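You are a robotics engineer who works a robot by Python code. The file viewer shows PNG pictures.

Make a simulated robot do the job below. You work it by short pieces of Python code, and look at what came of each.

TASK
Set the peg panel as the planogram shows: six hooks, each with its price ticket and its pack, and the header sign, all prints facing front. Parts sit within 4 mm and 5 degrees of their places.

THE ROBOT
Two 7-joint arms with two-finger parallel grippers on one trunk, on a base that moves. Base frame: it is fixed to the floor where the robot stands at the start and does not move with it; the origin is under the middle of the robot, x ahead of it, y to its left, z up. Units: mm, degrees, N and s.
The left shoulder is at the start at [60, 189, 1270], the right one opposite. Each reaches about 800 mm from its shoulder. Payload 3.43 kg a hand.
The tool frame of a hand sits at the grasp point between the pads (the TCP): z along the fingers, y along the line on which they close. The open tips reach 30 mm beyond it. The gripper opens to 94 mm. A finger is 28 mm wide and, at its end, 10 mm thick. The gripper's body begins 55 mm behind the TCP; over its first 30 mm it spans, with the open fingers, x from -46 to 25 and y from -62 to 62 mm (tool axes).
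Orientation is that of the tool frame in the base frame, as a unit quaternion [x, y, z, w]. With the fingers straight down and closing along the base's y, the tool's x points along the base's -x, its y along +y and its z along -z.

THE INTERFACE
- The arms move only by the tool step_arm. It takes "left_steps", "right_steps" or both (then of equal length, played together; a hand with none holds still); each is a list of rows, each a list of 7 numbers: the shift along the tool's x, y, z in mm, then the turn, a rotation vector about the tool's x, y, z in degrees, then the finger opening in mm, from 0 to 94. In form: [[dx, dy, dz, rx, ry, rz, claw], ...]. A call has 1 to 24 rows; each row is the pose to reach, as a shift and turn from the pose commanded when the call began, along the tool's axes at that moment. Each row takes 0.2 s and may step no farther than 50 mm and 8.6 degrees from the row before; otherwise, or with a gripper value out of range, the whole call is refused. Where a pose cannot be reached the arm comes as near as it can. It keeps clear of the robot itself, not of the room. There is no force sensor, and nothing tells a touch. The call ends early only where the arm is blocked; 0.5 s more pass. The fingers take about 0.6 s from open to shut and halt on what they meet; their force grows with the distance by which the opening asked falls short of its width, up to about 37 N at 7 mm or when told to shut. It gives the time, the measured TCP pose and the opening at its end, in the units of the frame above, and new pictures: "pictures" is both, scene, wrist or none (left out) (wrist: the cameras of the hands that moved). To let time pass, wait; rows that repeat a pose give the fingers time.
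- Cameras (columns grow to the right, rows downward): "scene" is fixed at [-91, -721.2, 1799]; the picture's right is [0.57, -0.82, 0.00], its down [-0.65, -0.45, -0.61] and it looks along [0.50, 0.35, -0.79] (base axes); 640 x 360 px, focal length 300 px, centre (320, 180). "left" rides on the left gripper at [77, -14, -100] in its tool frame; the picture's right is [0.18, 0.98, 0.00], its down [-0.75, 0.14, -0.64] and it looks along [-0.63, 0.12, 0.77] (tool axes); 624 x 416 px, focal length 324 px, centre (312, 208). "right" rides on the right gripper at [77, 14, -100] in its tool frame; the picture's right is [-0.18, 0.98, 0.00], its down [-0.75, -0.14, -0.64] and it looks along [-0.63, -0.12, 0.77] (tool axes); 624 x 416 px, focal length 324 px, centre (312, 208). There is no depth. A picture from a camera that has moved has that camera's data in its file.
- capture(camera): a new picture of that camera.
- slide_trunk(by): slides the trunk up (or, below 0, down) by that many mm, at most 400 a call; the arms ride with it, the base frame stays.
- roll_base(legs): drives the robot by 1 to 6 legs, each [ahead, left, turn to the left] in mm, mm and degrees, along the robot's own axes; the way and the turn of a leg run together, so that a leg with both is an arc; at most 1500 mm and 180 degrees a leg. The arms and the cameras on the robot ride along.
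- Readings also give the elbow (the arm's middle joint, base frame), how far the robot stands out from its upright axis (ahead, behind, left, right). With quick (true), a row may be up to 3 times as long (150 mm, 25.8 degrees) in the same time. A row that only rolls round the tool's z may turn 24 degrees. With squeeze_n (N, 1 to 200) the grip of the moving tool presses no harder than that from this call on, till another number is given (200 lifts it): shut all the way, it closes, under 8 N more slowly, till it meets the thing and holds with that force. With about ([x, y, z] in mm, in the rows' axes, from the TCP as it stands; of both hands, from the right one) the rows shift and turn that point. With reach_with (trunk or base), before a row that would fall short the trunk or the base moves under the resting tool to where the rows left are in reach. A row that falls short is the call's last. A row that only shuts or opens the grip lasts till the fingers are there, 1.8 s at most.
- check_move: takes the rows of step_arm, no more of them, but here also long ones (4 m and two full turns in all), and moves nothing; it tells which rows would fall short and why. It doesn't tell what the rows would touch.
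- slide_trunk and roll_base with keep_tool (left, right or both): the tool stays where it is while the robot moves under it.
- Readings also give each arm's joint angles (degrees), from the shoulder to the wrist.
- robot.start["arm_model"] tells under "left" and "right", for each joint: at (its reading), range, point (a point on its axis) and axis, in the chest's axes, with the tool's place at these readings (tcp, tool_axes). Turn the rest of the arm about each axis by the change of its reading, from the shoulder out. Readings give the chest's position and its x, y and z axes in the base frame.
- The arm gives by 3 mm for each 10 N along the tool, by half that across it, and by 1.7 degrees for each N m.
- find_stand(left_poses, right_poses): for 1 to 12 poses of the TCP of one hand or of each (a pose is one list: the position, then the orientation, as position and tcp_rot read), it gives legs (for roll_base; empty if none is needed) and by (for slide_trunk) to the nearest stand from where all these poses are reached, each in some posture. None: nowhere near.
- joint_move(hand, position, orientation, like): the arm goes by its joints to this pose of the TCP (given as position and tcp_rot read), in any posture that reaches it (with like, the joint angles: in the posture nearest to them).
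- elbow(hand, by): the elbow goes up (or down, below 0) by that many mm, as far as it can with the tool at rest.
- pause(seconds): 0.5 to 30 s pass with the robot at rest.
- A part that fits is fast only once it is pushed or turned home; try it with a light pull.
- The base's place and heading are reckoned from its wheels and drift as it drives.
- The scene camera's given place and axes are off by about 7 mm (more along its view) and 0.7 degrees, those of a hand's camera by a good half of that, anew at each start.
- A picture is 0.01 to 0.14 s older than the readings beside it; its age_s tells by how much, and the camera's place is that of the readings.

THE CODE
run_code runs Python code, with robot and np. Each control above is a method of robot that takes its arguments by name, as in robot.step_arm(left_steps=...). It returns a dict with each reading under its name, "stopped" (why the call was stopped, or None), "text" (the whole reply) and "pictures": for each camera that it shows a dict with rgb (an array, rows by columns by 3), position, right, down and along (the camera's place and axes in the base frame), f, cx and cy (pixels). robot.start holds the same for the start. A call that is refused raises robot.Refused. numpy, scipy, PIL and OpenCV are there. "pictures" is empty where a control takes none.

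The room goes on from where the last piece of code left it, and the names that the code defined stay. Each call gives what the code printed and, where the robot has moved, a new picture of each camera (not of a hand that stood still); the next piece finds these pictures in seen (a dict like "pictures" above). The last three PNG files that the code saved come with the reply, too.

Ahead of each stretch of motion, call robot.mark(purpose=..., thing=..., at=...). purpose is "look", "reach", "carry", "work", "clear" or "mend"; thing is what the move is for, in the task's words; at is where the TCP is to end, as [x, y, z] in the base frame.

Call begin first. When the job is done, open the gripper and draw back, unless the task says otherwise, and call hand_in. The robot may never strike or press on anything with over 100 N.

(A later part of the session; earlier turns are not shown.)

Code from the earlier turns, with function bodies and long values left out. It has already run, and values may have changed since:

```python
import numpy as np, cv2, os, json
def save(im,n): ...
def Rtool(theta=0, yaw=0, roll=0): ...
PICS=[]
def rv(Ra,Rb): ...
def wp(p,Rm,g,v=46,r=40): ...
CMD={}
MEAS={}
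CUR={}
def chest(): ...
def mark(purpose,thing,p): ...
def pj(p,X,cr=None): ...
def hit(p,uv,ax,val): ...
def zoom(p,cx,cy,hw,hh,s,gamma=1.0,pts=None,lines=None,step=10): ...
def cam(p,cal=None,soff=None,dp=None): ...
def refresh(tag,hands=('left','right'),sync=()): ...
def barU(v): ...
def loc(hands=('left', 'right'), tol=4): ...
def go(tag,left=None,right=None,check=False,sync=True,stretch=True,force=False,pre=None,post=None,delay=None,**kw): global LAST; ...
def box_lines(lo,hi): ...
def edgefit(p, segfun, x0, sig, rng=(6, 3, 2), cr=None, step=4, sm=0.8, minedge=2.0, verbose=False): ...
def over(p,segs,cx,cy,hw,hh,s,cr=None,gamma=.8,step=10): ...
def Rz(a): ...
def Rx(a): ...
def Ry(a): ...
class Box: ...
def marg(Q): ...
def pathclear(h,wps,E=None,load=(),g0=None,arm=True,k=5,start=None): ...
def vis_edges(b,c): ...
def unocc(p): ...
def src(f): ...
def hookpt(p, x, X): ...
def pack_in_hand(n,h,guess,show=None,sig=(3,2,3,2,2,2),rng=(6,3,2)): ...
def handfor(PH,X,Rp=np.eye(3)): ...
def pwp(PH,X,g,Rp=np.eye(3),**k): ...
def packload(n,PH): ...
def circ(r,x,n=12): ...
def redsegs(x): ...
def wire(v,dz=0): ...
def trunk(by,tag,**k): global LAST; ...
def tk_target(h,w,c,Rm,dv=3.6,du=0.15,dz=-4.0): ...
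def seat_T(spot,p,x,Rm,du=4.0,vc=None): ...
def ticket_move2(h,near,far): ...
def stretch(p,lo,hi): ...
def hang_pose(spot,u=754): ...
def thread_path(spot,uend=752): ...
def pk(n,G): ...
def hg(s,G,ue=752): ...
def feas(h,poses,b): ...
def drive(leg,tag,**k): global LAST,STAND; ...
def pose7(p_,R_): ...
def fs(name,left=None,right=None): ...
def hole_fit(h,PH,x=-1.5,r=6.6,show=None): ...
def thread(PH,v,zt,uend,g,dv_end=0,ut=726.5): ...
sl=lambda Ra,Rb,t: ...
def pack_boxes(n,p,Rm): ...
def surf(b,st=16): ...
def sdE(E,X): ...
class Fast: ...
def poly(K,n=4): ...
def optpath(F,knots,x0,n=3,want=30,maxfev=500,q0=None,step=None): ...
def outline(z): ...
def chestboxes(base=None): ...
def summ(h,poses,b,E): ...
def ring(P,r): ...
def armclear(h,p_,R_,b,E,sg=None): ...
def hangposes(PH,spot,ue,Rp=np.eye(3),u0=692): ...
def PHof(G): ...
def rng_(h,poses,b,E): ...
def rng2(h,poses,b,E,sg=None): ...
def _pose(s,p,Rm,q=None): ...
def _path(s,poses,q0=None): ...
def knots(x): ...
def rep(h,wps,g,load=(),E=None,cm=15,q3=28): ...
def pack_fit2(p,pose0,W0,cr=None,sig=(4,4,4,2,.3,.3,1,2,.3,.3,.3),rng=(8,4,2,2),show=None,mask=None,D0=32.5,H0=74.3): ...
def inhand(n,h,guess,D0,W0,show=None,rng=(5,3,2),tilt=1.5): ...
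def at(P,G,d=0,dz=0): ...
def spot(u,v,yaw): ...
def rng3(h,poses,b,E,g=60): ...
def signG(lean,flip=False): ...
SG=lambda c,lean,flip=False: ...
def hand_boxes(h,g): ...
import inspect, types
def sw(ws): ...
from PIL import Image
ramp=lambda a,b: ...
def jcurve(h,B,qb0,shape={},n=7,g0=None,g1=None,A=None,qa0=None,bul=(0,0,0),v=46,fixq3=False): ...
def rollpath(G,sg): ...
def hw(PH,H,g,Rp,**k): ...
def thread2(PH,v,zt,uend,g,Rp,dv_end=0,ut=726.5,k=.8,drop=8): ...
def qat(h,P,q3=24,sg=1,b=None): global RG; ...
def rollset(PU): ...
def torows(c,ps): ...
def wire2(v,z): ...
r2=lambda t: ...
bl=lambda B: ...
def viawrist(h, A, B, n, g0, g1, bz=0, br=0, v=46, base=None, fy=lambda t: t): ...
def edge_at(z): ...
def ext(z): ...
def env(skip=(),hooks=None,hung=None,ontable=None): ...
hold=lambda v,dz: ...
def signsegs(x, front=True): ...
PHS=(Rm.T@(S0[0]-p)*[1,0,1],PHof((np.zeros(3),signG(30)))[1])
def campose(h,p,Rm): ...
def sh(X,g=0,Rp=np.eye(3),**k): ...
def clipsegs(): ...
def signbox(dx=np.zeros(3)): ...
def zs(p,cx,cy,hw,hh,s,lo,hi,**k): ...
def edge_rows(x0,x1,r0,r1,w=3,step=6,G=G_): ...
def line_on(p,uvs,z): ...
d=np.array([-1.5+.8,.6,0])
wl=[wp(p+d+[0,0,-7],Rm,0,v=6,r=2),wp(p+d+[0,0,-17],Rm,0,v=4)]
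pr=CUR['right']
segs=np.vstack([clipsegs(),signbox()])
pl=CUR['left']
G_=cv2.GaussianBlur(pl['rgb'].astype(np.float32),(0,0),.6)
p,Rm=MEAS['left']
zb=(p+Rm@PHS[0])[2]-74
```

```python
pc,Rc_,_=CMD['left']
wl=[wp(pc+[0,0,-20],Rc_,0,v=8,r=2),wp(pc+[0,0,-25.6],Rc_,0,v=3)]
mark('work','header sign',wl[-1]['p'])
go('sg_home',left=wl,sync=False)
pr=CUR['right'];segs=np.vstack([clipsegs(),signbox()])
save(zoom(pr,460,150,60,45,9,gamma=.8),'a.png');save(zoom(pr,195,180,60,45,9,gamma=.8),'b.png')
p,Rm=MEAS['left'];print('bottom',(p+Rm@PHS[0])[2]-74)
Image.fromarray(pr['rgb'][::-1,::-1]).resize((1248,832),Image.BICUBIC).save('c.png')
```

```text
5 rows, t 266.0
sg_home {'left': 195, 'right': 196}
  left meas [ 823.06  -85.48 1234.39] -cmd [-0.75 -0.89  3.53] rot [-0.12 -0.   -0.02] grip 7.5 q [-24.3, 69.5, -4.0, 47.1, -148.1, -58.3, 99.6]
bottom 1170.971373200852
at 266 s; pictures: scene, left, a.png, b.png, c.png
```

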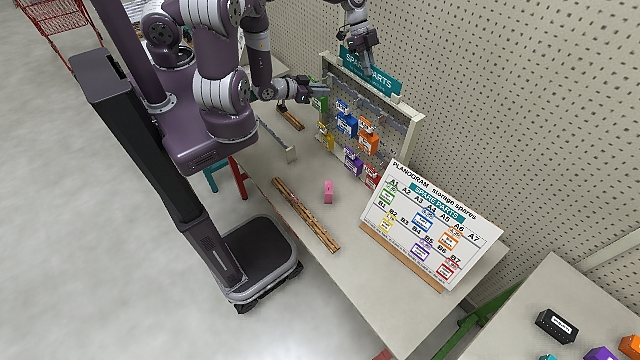

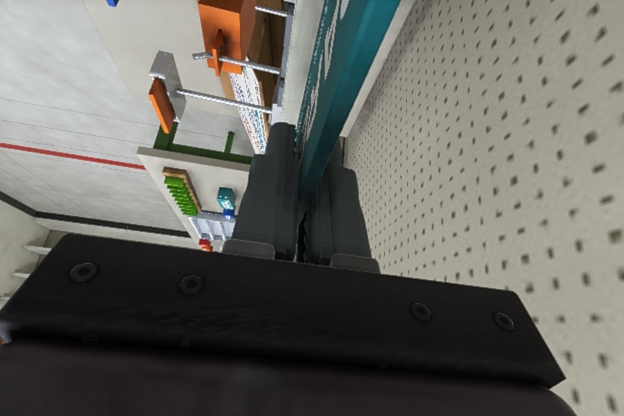

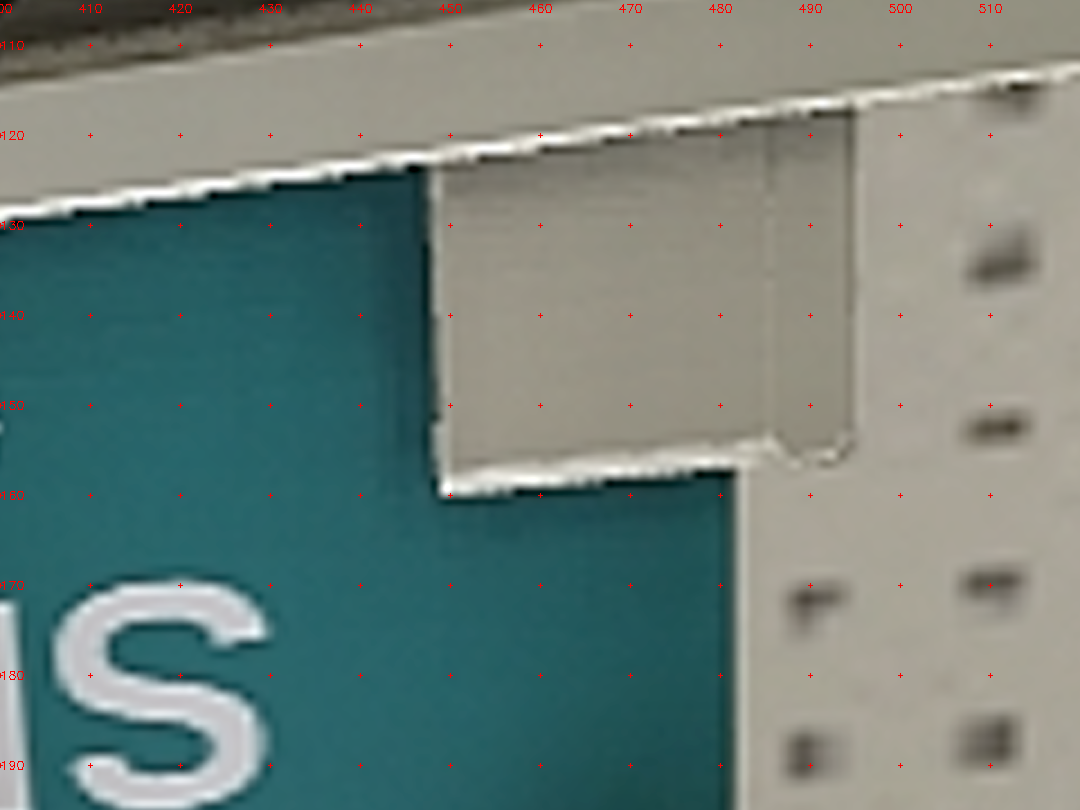

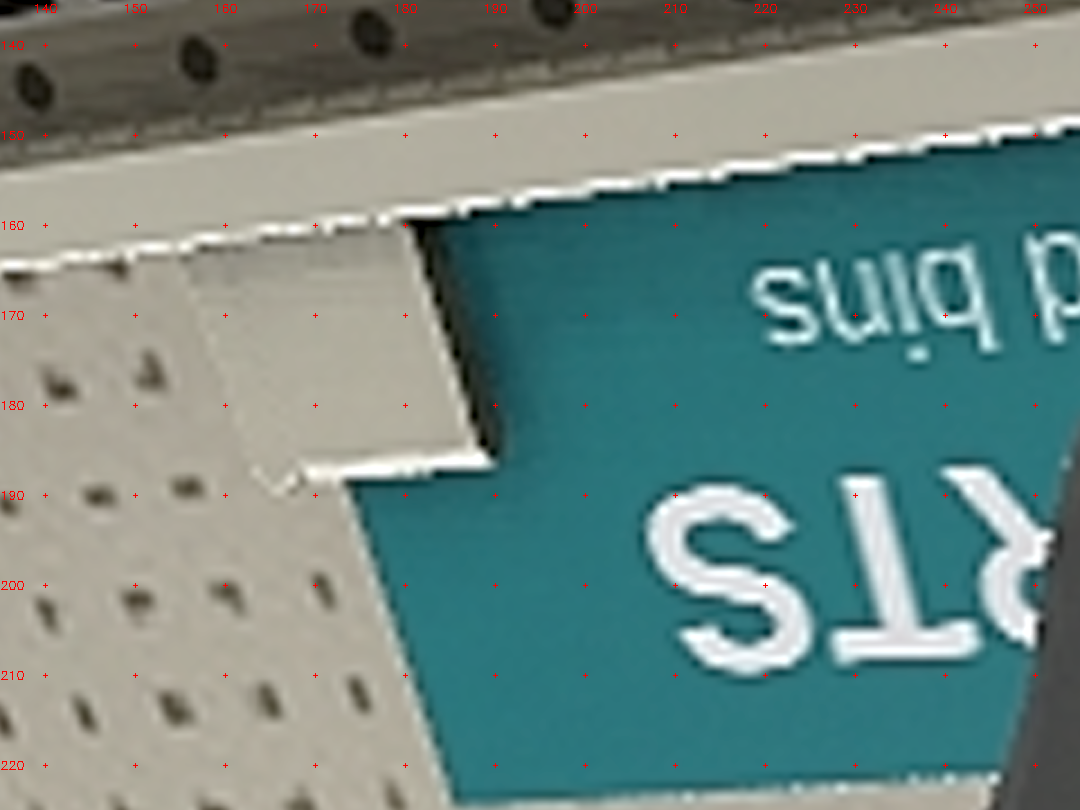

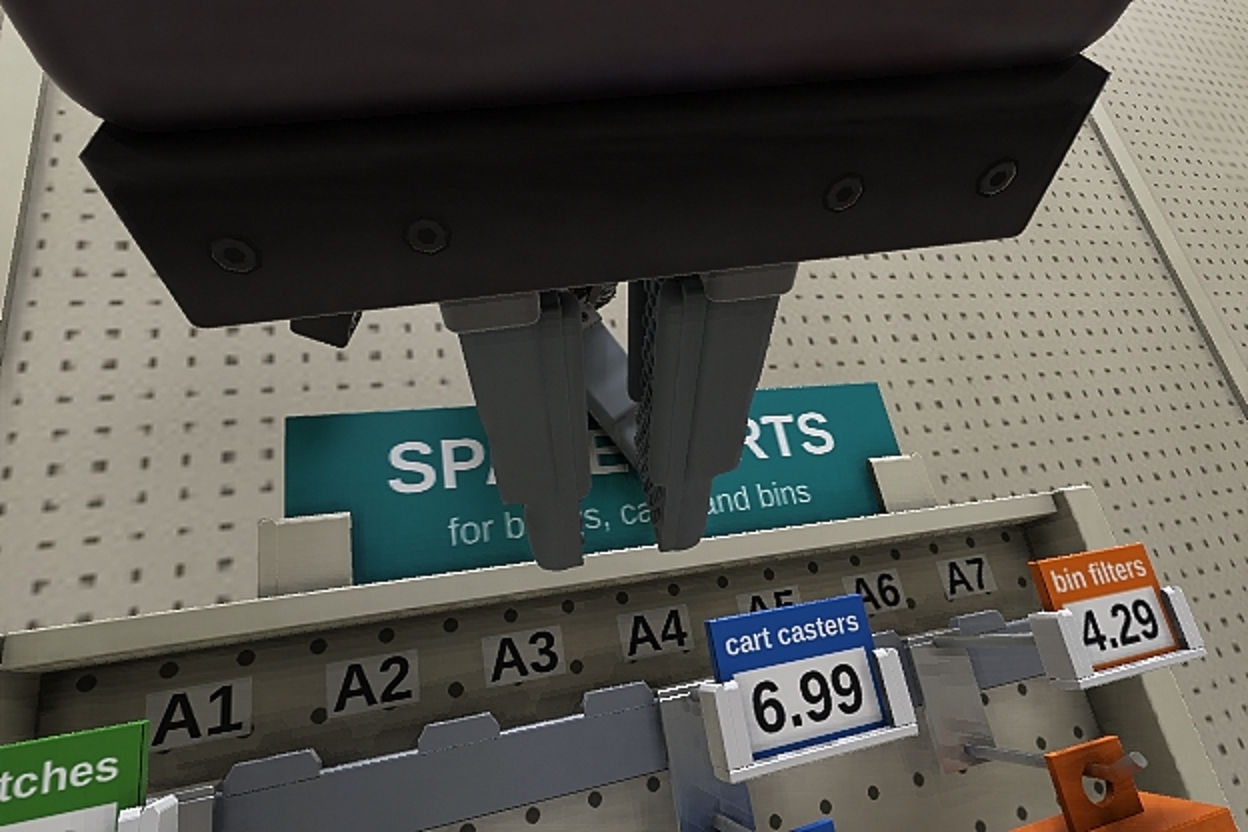

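```python
p,Rm=MEAS['left']
E=env(skip=('sign',))+[Box('signup',(820.5,-236,1169),(825,65,1245))]
wl=[wp(p-62*Rm[:,2]+[0,0,14],Rm,28,v=28,r=20),wp([690,90,1345],Rm,60,v=42)]
rep('left',wl,28,E=E,q3=8)
mark('clear','header sign',wl[-1]['p'])
go('sg_clear',left=wl,pre={'left':28})
pr=CUR['right']
def signsg(x):
    R_=Rx(x[2]);c=np.array([821.0,-85.5+x[0],1243.5+x[1]]);P=lambda b,c_:c+R_@[0,b,c_]
    return np.array([(P(149.4,0),P(75,0)),(P(-75,0),P(-149.4,0)),(P(149.4,0),P(149.4,-40)),(P(-149.4,0),P(-149.4,-40))])
x=edgefit(pr,signsg,np.zeros(3),[3,3,1],rng=(4,2,2),verbose=True);print('sign dv,dz,roll',x)
xb=edgefit(pr,lambda x:np.array([((810.5,140,1169.5+x[0]+226*x[1]),(810.5,80,1169.5+x[0]+166*x[1])),((810.5,-260,1169.5+x[0]-174*x[1]),(810.5,-310,1169.5+x[0]-224*x[1])),((810.5,30,1169.5+x[0]+116*x[1]),(810.5,0,1169.5+x[0]+86*x[1])),((810.5,-150,1169.5+x[0]-64*x[1]),(810.5,-205,1169.5+x[0]-119*x[1]))]),np.zeros(2),[3,.02],rng=(3,2),verbose=True);print('beam dz,slope',xb[0],np.degrees(xb[1]))
save(over(pr,signsg(x),330,180,200,70,3,step=50),'a.png')
```

```text
[ 823  -80 1246] [('signup', 9), ('beam', 42)] [-24, 66, 4, 40, -149, -61, 101]
[ 823  -69 1270] [('signup', 11), ('beam', 66)] [-23, 61, 8, 39, -149, -63, 101]
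[ 821  -57 1295] [('signup', 20), ('chestplate', 84)] [-22, 57, 8, 41, -149, -65, 101]
[ 801  -30 1309] [('signup', 31), ('chestplate', 84)] [-20, 48, 8, 56, -148, -60, 96]
[ 774   -1 1318] [('signup', 46), ('chestplate', 84)] [-18, 40, 8, 70, -145, -56, 90]
[ 747   28 1327] [('signup', 69), ('chestplate', 84)] [-16, 33, 8, 82, -144, -54, 85]
[ 720   58 1335] [('column', 84), ('chestplate', 84)] [-13, 27, 8, 91, -143, -53, 80]
[ 698   81 1342] [('column', 84), ('chestplate', 84)] [-10, 23, 8, 98, -142, -53, 76]
[ 690   90 1345] [('column', 84), ('chestplate', 84)] [-9, 21, 8, 100, -142, -53, 75]
10 rows, t 269.7
sg_clear {'left': 197, 'right': 198}
  left meas [ 691.14   91.9  1338.94] -cmd [ 1.14  1.9  -6.06] rot [ 0.36 -0.35  0.17] grip 60.3 q [-8.3, 20.1, 9.0, 100.7, -141.3, -52.4, 73.5]
edges 16 med res 0.01 sd [0.2  0.18 0.09]
sign dv,dz,roll [0.18 0.5  0.  ]
edges 18 med res 0.03 sd [0.12 0.  ]
beam dz,slope 0.21809892367374156 -0.0026974638808472356
at 270 s; pictures: scene, left, a.png
```

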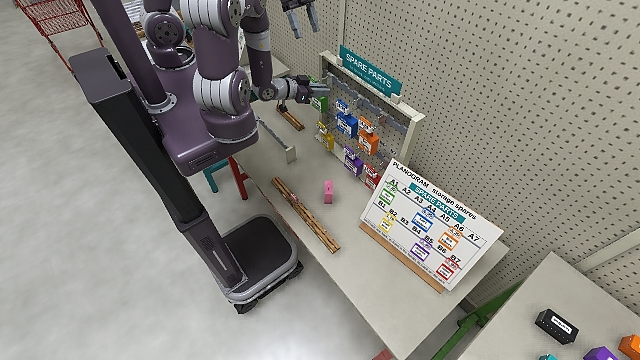

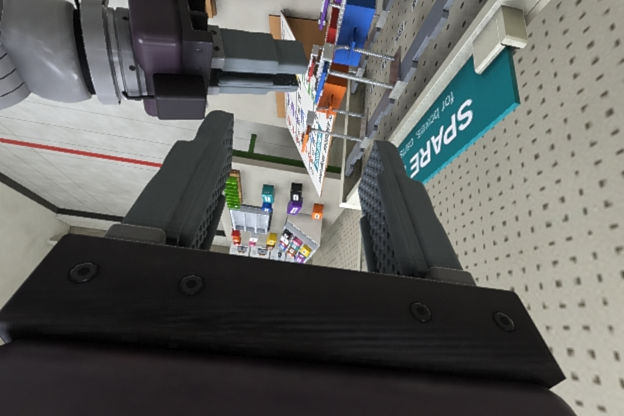

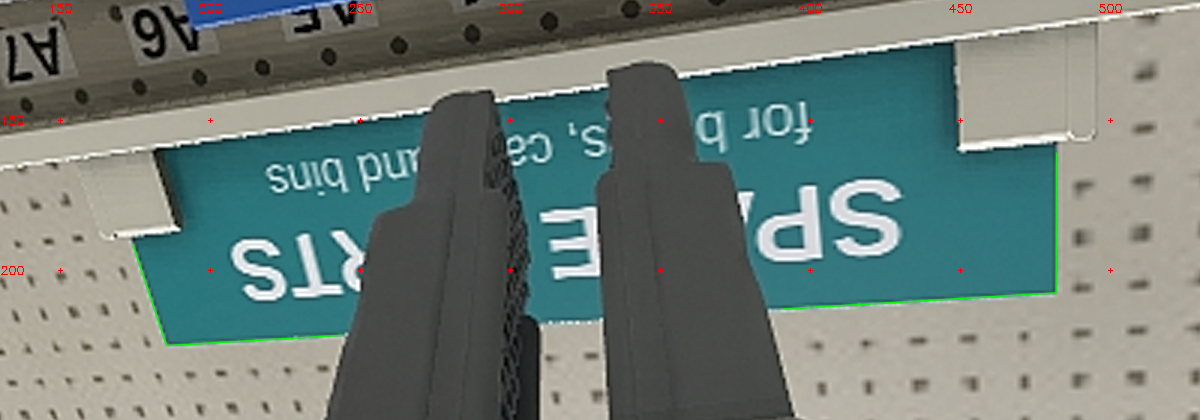

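```python
E=env(skip=('sign',));pts=np.array([[733,35,820],[733,-145,820],[733,-265,820],[733,95,1010],[733,-85,1010],[733,-205,1010]])
for P,th,yw in(((600,-75,1050),35,-3),((590,-75,1000),42,-3),((585,-75,1080),25,-3),((580,-75,960),45,-3)):
    R_=Rtool(th,yw);P=np.array(P,float);cr=campose('right',P,R_)
    print(P,th,np.round(pj(CUR['right'],pts,cr)).astype(int).tolist(),rng3('right',[(P,R_)],chest(),E,60))
wr=[wp([590,-75,1010],Rtool(38,-3),90,v=44)]
rep('right',wr,60,E=E,q3=60);go('t',right=wr,check=True)
```

```text
[ 600.  -75. 1050.] 35 [[435, -17], [252, 30], [147, 57], [571, 161], [331, 199], [199, 219]] (m38 e203 c 57)   
[ 590.  -75. 1000.] 42 [[447, 1], [250, 48], [139, 75], [578, 208], [337, 239], [206, 256]] (m44 e179 c 52)   
[ 585.  -75. 1080.] 25 [[424, 30], [268, 68], [177, 90], [551, 167], [334, 203], [212, 222]] (m34 e210 c 73)   
[580. -75. 960.] 45 [[454, 37], [254, 81], [142, 105], [578, 252], [344, 276], [215, 290]] (m39 e160 c 73)   
[ 657  -28 1162] [('chestplate', 31), ('A4ticket', 40)] [-38, 18, 72, 96, 48, -72, 5]
[ 647  -35 1139] [('chestplate', 26), ('A4ticket', 39)] [-36, 23, 68, 99, 43, -71, 8]
[ 633  -45 1107] [('chestplate', 22), ('A4holder', 49)] [-33, 33, 60, 105, 36, -72, 12]
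[ 618  -55 1074] [('chestplate', 22), ('A4holder', 68)] [-29, 37, 60, 105, 29, -69, 13]
[ 604  -65 1042] [('chestplate', 26), ('column', 84)] [-24, 41, 60, 103, 22, -66, 12]
[ 594  -72 1019] [('chestplate', 32), ('column', 84)] [-20, 44, 60, 101, 17, -63, 11]
[ 590  -75 1010] [('chestplate', 35), ('column', 84)] [-19, 45, 60, 100, 15, -62, 10]
t 7 rows: every row is in reach
at 270 s; pictures: scene
```

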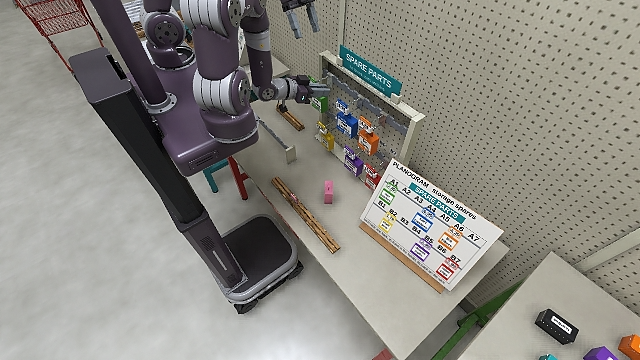

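```python
wr=[wp([585,-75,1005],Rtool(35,-3),90,v=44)]
pathclear('right',wr,E=E)
mark('clear','peg panel',wr[-1]['p'])
go('final',right=wr)
loc(('right',),5)
pr=CUR['right']
Image.fromarray(pr['rgb'][::-1,::-1]).resize((1560,1040),Image.BICUBIC).save('a.png')
for n,(v,z) in {'yellow':(34.6,856.5),'purple':(-145.5,856.5),'red':(-265,856.5),'green':(95,1046.5),'blue':(-85.2,1046.5),'orange':(-205,1046.5)}.items():
    pic=pr if z<900 else PICS[188]
    w={'yellow':60,'purple':79.5,'red':58.4,'green':69.5,'blue':84.4,'orange':70}[n];f=unocc(pic)
    try:
        P=pack_fit2(pic,(np.array([749,v,z]),np.eye(3)),w,sig=(6,2,2,4,3,3,.3,1,.3,.3,.3),rng=(6,3,2,2),D0=33.3,mask=lambda X:f(X) and (8<pj(pic,X)[1]<285),show={'yellow':'b.png','green':'c.png'}.get(n))
        print('==',n,P[0],'rot',rv(np.eye(3),P[1]))
    except Exception as e: print(n,e)
```

```text
right clearance [('tip', 'A4ticket', 37.7)] end q [-18.  36.  72.  91.  15. -54.   9.]
7 rows, t 271.7
final {'left': 199, 'right': 200}
  right meas [ 582.84  -73.72 1004.18] -cmd [-2.16  1.28 -0.82] rot [-0.13 -0.25 -0.23] grip 89.7 q [-19.4, 32.2, 77.8, 87.8, 16.0, -52.1, 8.4]
holes 200 46 47
  right loc [ 582.64  -74.72 1004.03] -cmd [-2.36  0.28 -0.97] rot [-0.06 -0.24 -0.1 ] dp [-0.12 -0.66 -0.13  0.02  0.   -0.11]
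edges 40 med res 0.22 sd [3.01 0.96 2.02 0.77 0.96 0.33 0.31 0.67 0.3  0.28 0.6 ]
shift [16.37  4.41 -8.8  -0.05  0.11  0.5 ] D,W,H,tabW,tabH [33.24 59.54 74.26 31.95 24.38]
== yellow [765.37  39.01 847.7 ] rot [ 0.5   0.11 -0.05]
edges 48 med res 0.19 sd [1.79 0.57 1.19 0.53 0.56 0.28 0.29 0.56 0.3  0.27 0.51]
shift [ 4.12  0.49 -1.16  1.3  -0.41  1.24] D,W,H,tabW,tabH [33.28 79.36 74.25 32.   26.36]
== purple [ 753.12 -145.01  855.34] rot [ 1.25 -0.4   1.31]
edges 40 med res 0.2 sd [1.93 1.39 1.25 0.77 0.72 0.42 0.28 0.68 0.3  0.3  0.27]
shift [ 4.13  1.77  0.75  2.44 -1.99 -0.31] D,W,H,tabW,tabH [33.31 58.31 74.33 32.06 24.06]
== red [ 753.13 -263.23  857.25] rot [-0.26 -2.    2.44]
edges 59 med res 0.2 sd [0.88 0.4  0.35 0.29 0.23 0.15 0.3  0.59 0.3  0.24 0.32]
shift [ 1.21  0.13 -0.66  0.44 -3.2   0.06] D,W,H,tabW,tabH [33.34 67.11 74.37 32.01 23.79]
== green [ 750.21   95.13 1045.84] rot [ 0.08 -3.2   0.44]
edges 42 med res 0.25 sd [1.12 0.57 0.34 0.43 0.41 0.21 0.3  0.62 0.28 0.3  0.3 ]
shift [-1.92 -0.15 -0.94  3.89 -2.34 -0.85] D,W,H,tabW,tabH [33.31 84.57 74.31 32.   24.  ]
== blue [ 747.08  -85.35 1045.56] rot [-0.77 -2.37  3.87]
edges 46 med res 0.19 sd [0.83 0.88 0.33 0.46 0.28 0.27 0.28 0.69 0.27 0.27 0.26]
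shift [-1.63  0.22 -1.11  0.38 -2.36 -0.35] D,W,H,tabW,tabH [33.37 69.63 74.34 32.01 24.02]
== orange [ 747.37 -204.78 1045.39] rot [-0.34 -2.36  0.38]
at 272 s; pictures: scene, right, a.png, b.png, c.png
```

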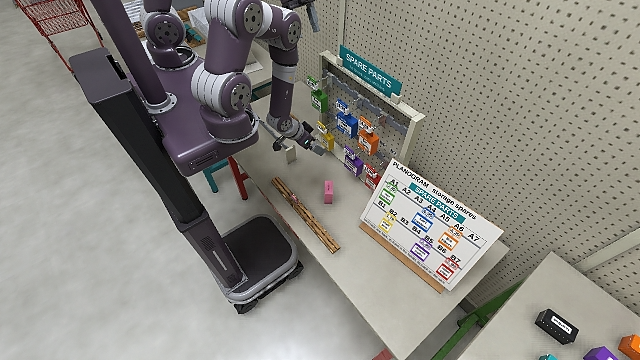

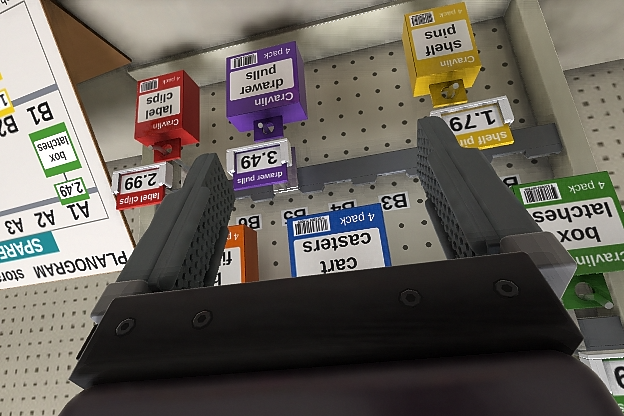

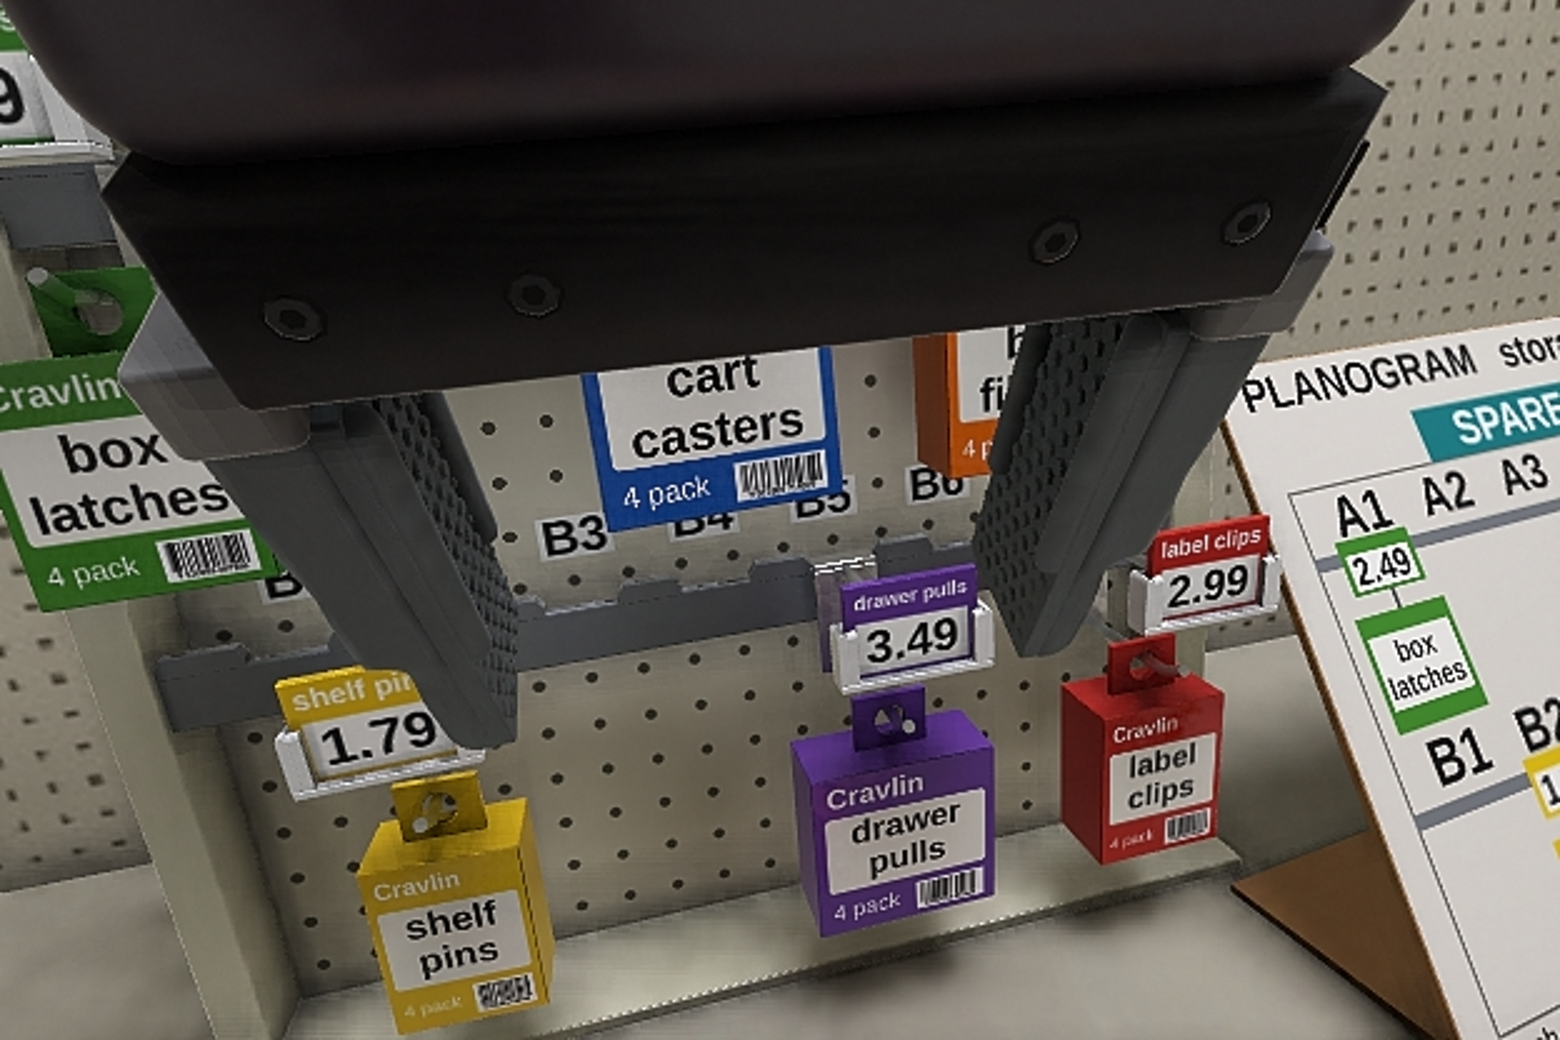

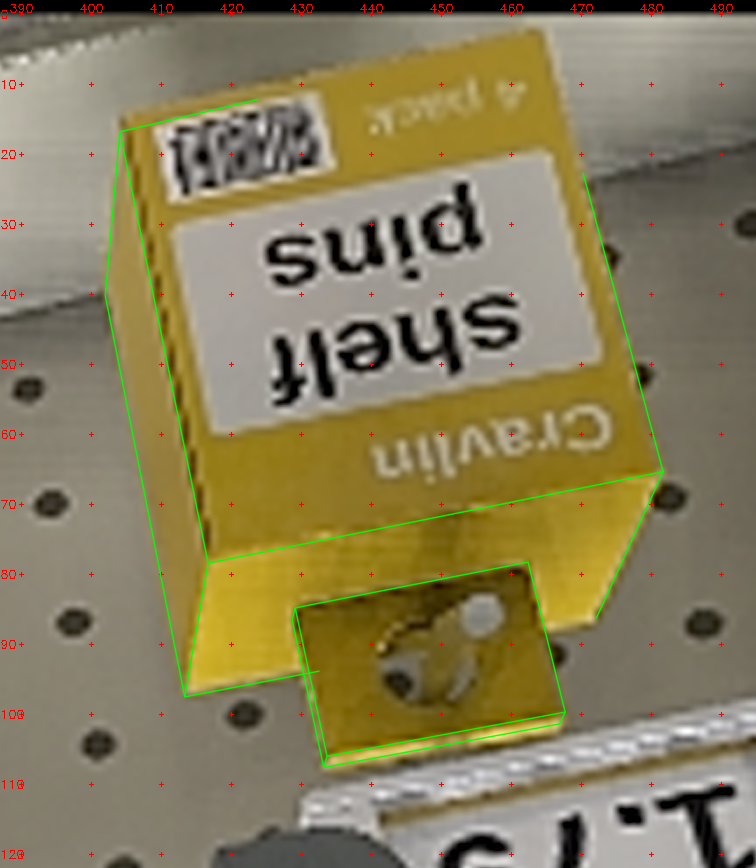

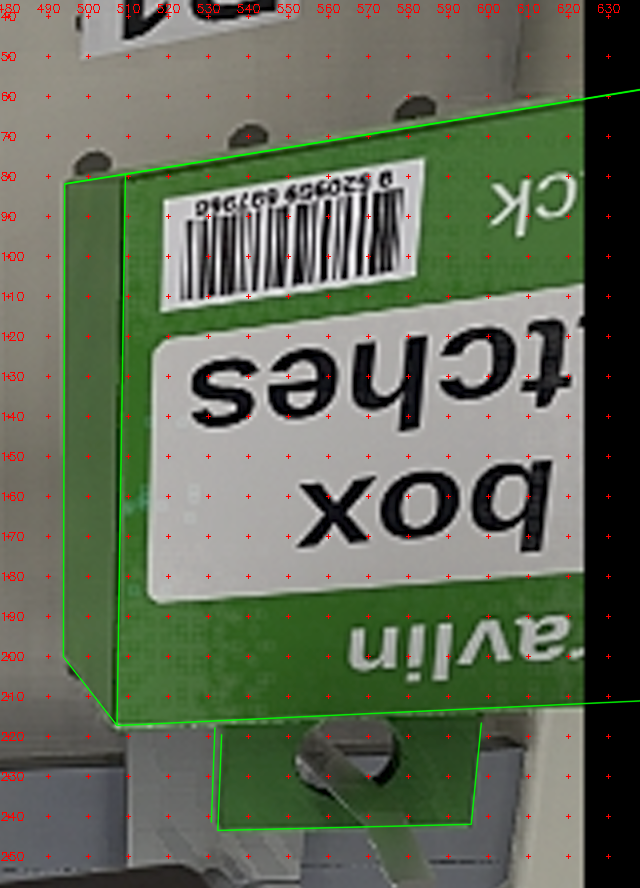

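```python
NOM={'yellow':(34.6,856.5,60),'purple':(-145.5,856.5,79.5),'red':(-265,856.5,58.4),'green':(95,1046.5,69.5),'blue':(-85.2,1046.5,84.4),'orange':(-205,1046.5,70)}
import io,contextlib
def fitpk(n,i,show=None,sigp=(3,.7,.7),sw_=2.5,u0=750,R0=np.eye(3),w=None):
    v,z,w0=NOM[n];pic=PICS[i];f=unocc(pic);buf=io.StringIO()
    with contextlib.redirect_stdout(buf):
        P=pack_fit2(pic,(np.array([u0,v,z-.7]),R0),w or w0,sig=sigp+(4,3,3,.2,sw_,.2,1,.3),rng=(5,3,2,2),D0=33.3,mask=lambda X:f(X) and (2<pj(pic,X)[1]<300) and 2<pj(pic,X)[0]<622,show=show)
    L=buf.getvalue().split('\n');r=rv(np.eye(3),P[1])
    print(n,i,np.round(P[0],1),'rot',r,'total %.1f'%np.linalg.norm(r),L[0][:22],L[1].split('tabH')[1] if 'tabH' in L[1] else L[1:]);return P
for i in (172,174,176,188): fitpk('blue',i,u0=747.5,R0=Rz(3)@Ry(-2),show='a.png' if i==188 else None)
for i in (188,200): fitpk('green',i,R0=Ry(-2))
fitpk('yellow',200,u0=751,w=57,show='b.png')
for i in (184,200): fitpk('purple',i,R0=Ry(-2))
for i in (165,200): fitpk('red',i,R0=Ry(-2))
for i in (154,188): fitpk('orange',i,u0=748,R0=Ry(-2))
```

```text
blue 172 [ 744.6  -86.5 1044.4] rot [-0.35 -1.24  3.37] total 3.6 edges 43 med res 0.23   [33.31 83.76 74.39 31.53 23.06]
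blue 174 [ 747.6  -85.  1045.9] rot [-0.52 -0.63  3.49] total 3.6 edges 46 med res 0.09   [33.28 83.95 74.37 31.79 23.98]
blue 176 [ 747.6  -85.1 1046.2] rot [-0.38 -0.21  3.72] total 3.7 edges 52 med res 0.08   [33.27 84.71 74.35 31.74 23.97]
blue 188 [ 747.2  -83.4 1045.7] rot [-0.65 -2.8   3.86] total 4.8 edges 41 med res 0.24   [33.3  80.16 74.35 32.   24.  ]
green 188 [ 750.    95.1 1045.8] rot [ 0.07 -3.2   1.58] total 3.6 edges 58 med res 0.1 s  [33.32 67.6  74.32 31.72 23.79]
green 200 [ 750.    94.8 1046.2] rot [-0.96 -0.91  2.41] total 2.7 edges 15 med res 0.14   [33.3  69.34 74.34 31.8  24.  ]
yellow 200 [752.7  35.  855.9] rot [ 0.91 -1.22 -0.07] total 1.5 edges 42 med res 0.25   [33.23 56.91 74.29 30.51 24.03]
purple 184 [ 751.7 -145.   855.9] rot [ 1.33 -0.94  1.48] total 2.2 edges 44 med res 0.05   [33.3  78.63 74.38 31.72 23.99]
purple 200 [ 752.5 -144.9  855.8] rot [ 1.28 -0.65  1.3 ] total 1.9 edges 48 med res 0.21   [33.28 79.25 74.29 31.67 24.05]
red 165 [ 751.1 -265.1  855.5] rot [ 0.11 -0.82  5.18] total 5.2 edges 51 med res 0.2 s  [33.35 64.13 72.39 39.66 23.72]
red 200 [ 754.9 -264.6  856.1] rot [-0.01 -1.83  2.91] total 3.4 edges 40 med res 0.25   [33.32 58.79 74.34 32.56 24.09]
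orange 154 [ 748.4 -205.1 1046.2] rot [ 0.34 -1.03  0.58] total 1.2 edges 40 med res 0.02   [33.3  70.04 74.3  32.03 23.82]
orange 188 [ 747.5 -204.9 1045.4] rot [-0.34 -2.33  0.31] total 2.4 edges 46 med res 0.07   [33.35 69.6  74.34 32.02 24.02]
at 272 s; pictures: a.png, b.png
```

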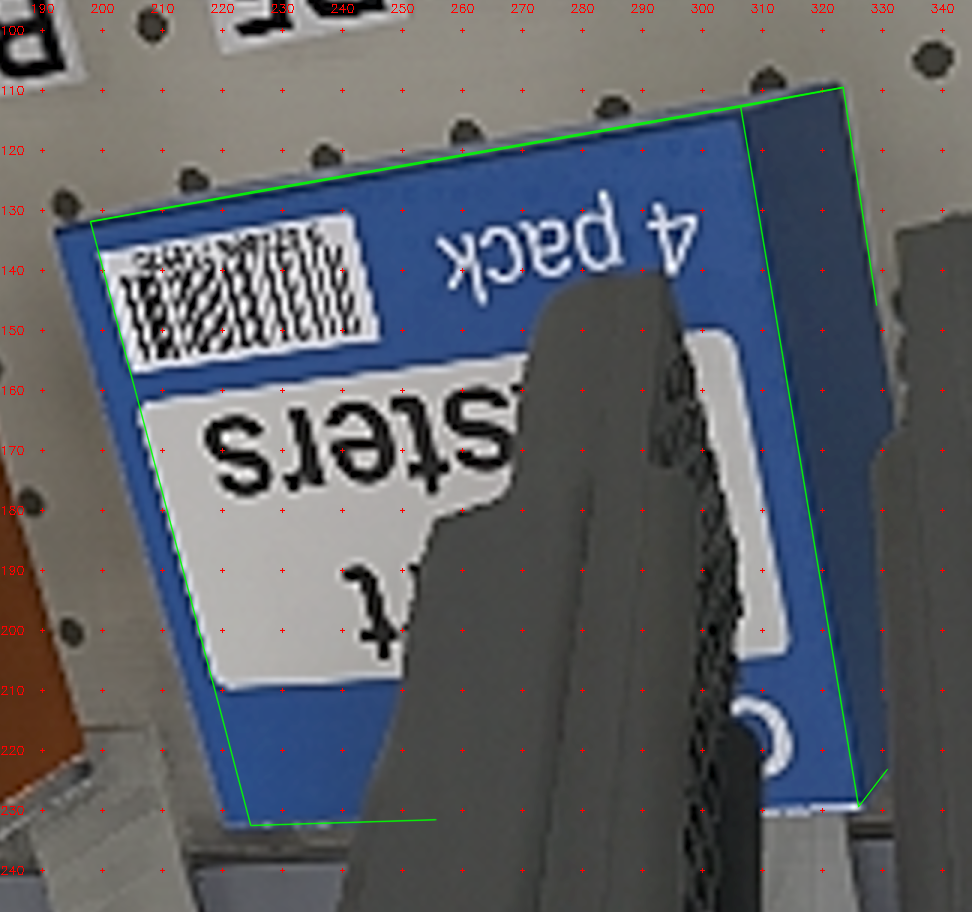

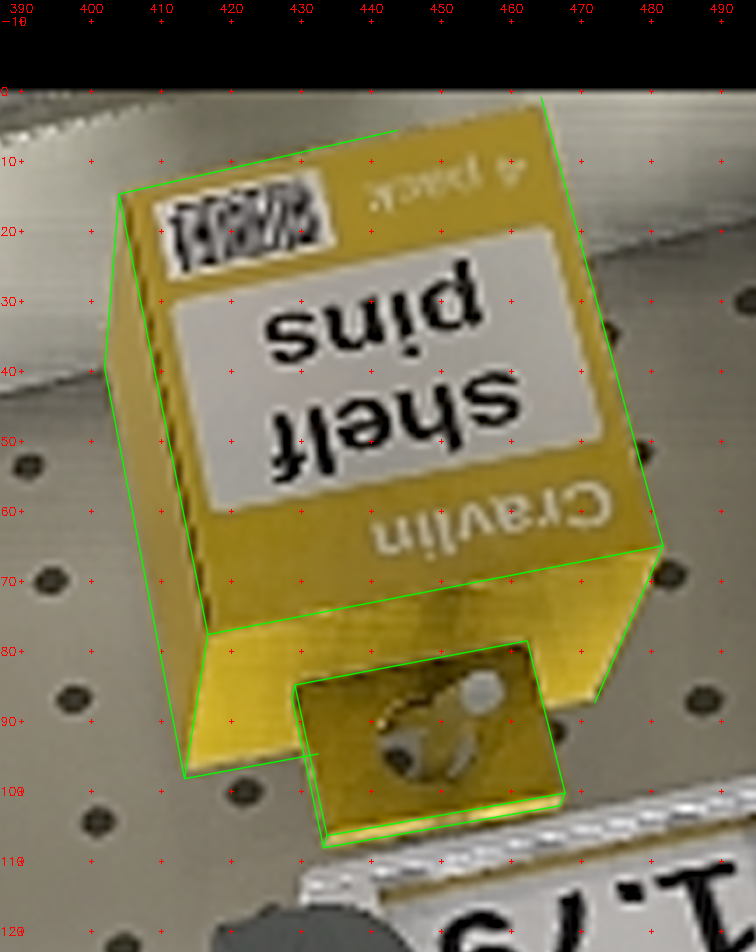

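```python
LAST=robot.pause(seconds=25);refresh('wait');loc(('right',),5);i=CUR['right']['id']
fitpk('yellow',i,u0=752,w=58);fitpk('purple',i,u0=752,R0=Ry(-1))
for k in (163,165,i): fitpk('red',k,u0=754,R0=Rz(2.7)@Ry(-1),sw_=.5,show='a.png' if k==165 else None)
for k in (174,176,i): fitpk('blue',k,u0=747.5,R0=Rz(3.5)@Ry(-1),sw_=.4)
fitpk('green',i,R0=Ry(-1))
sc=robot.capture(camera='scene')['pictures']['scene']
s0=robot.start['pictures']['scene']['rgb']
Image.fromarray(np.vstack([s0[20:360,200:640],sc['rgb'][20:360,200:640]])).resize((1100,1700),Image.BICUBIC).save('b.png')
Image.fromarray(sc['rgb'][35:205,290:440]).resize((900,1020),Image.BICUBIC).save('c.png')
```

```text
wait {'left': 201, 'right': 202}
holes 202 45 46
  right loc [ 582.87  -74.01 1004.2 ] -cmd [-2.13  0.99 -0.8 ] rot [-0.04 -0.26 -0.06] dp [-0.11 -0.47 -0.2   0.02  0.   -0.1 ]
yellow 202 [753.   35.1 855.7] rot [ 0.92 -1.46  0.37] total 1.8 edges 42 med res 0.24   [33.23 56.82 74.28 30.69 23.88]
purple 202 [ 752.6 -145.   855.7] rot [ 1.6  -0.76  1.56] total 2.4 edges 48 med res 0.19   [33.27 78.95 74.31 32.04 26.22]
red 163 [ 754.4 -264.5  856.3] rot [ 0.38 -0.74  1.5 ] total 1.7 edges 49 med res 0.03   [33.31 58.56 74.34 32.02 23.88]
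red 165 [ 754.3 -264.7  855.9] rot [ 0.24 -0.87  1.32] total 1.6 edges 61 med res 0.02   [33.31 58.77 74.28 31.77 24.18]
red 202 [ 755.1 -264.5  855.9] rot [-0.24 -1.05  1.87] total 2.2 edges 43 med res 0.2 s  [33.31 58.53 74.34 34.4  24.17]
blue 174 [ 747.8  -85.1 1045.9] rot [-0.5  -0.49  3.66] total 3.7 edges 46 med res 0.05   [33.25 84.32 74.37 31.87 24.01]
blue 176 [ 747.6  -85.  1046.1] rot [-0.32 -0.29  3.68] total 3.7 edges 52 med res 0.1 s  [33.3  84.45 74.34 31.79 23.96]
blue 202 [ 747.1  -85.2 1045.7] rot [-0.4  -0.76  2.58] total 2.7 edges 18 med res 0.02   [33.3  84.41 74.31 32.   24.  ]
green 202 [ 749.2   94.5 1046.2] rot [-0.81 -1.04  0.58] total 1.4 edges 15 med res 0.14   [33.31 68.81 74.38 31.76 24.  ]
at 297 s; pictures: scene, a.png, b.png, c.png
```

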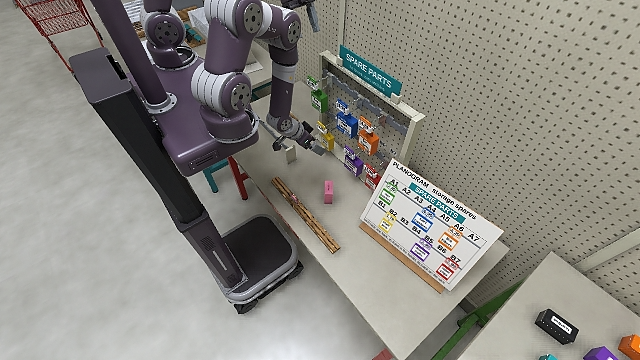

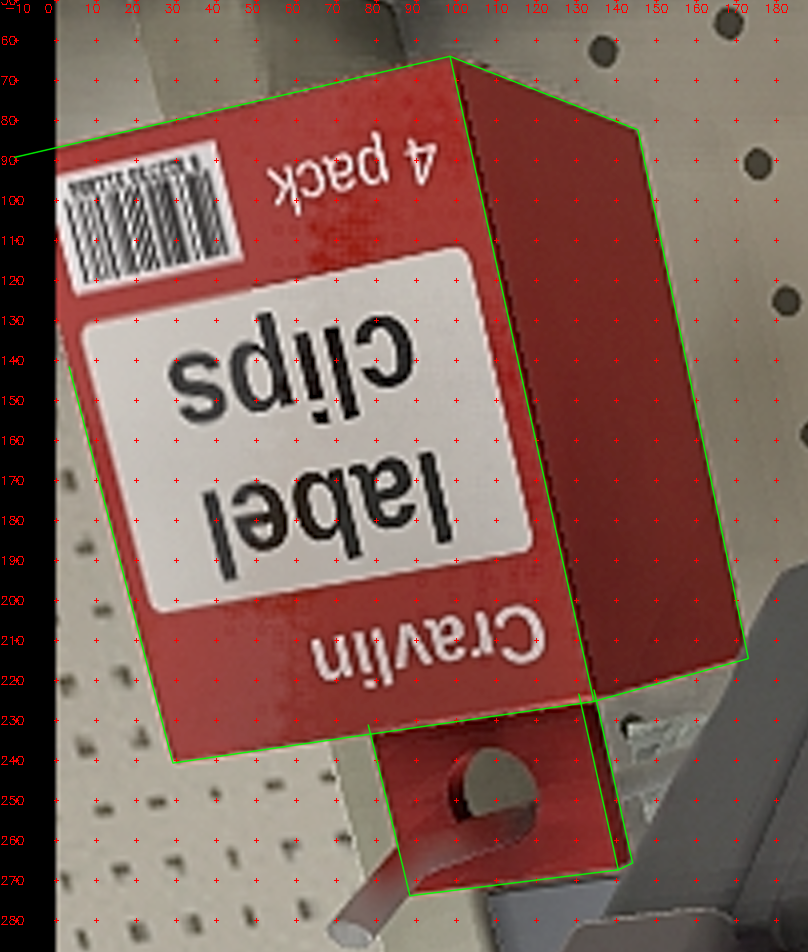

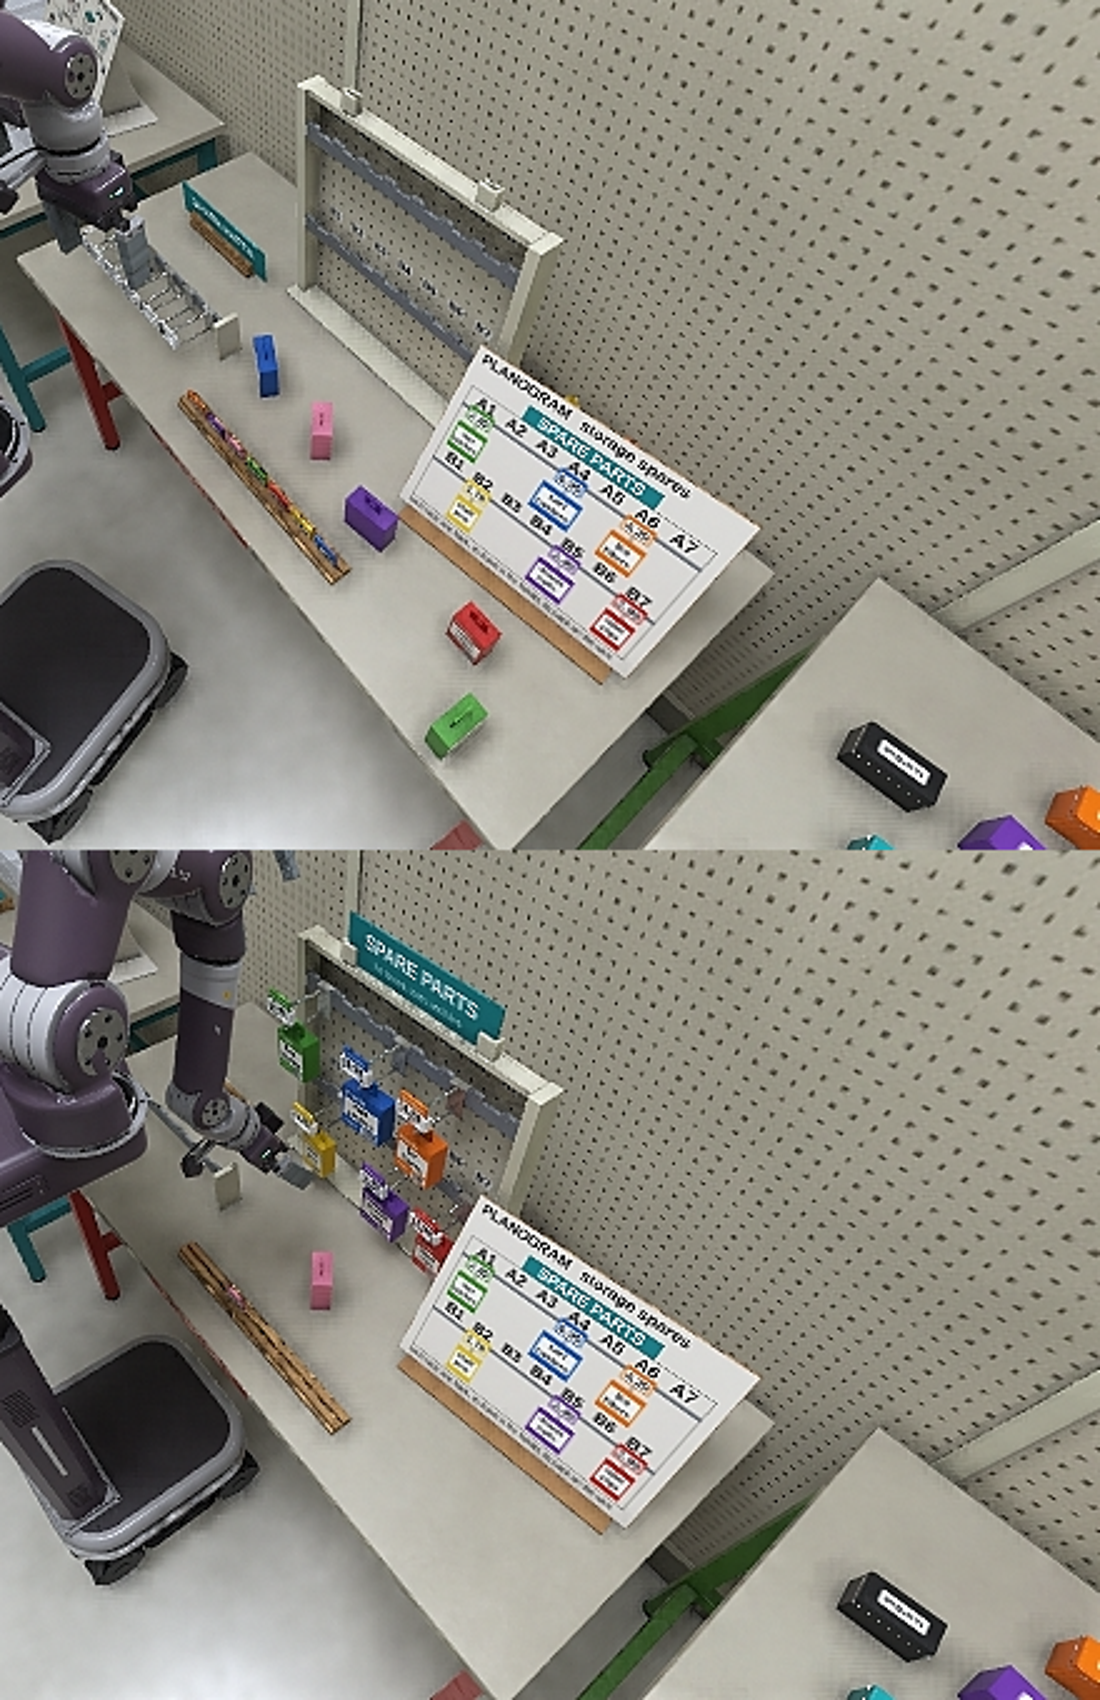

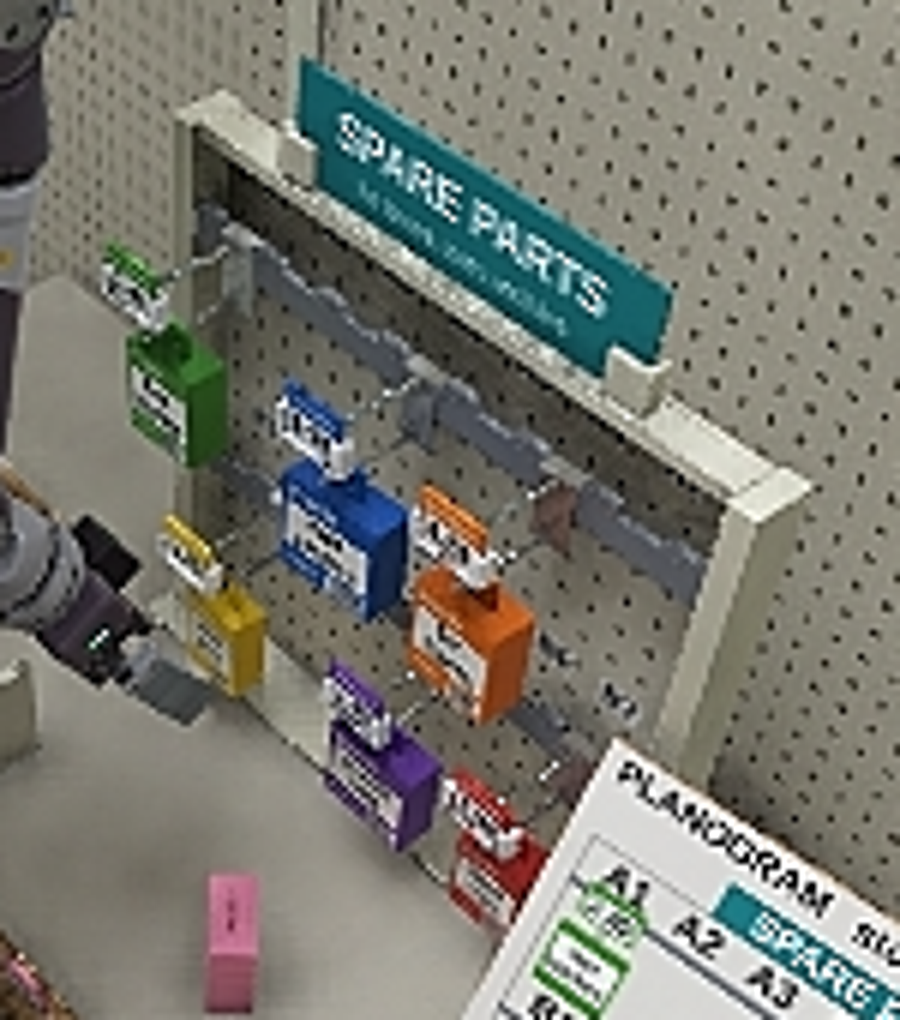

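Request:
hand_in()

```text
Handed in.
```

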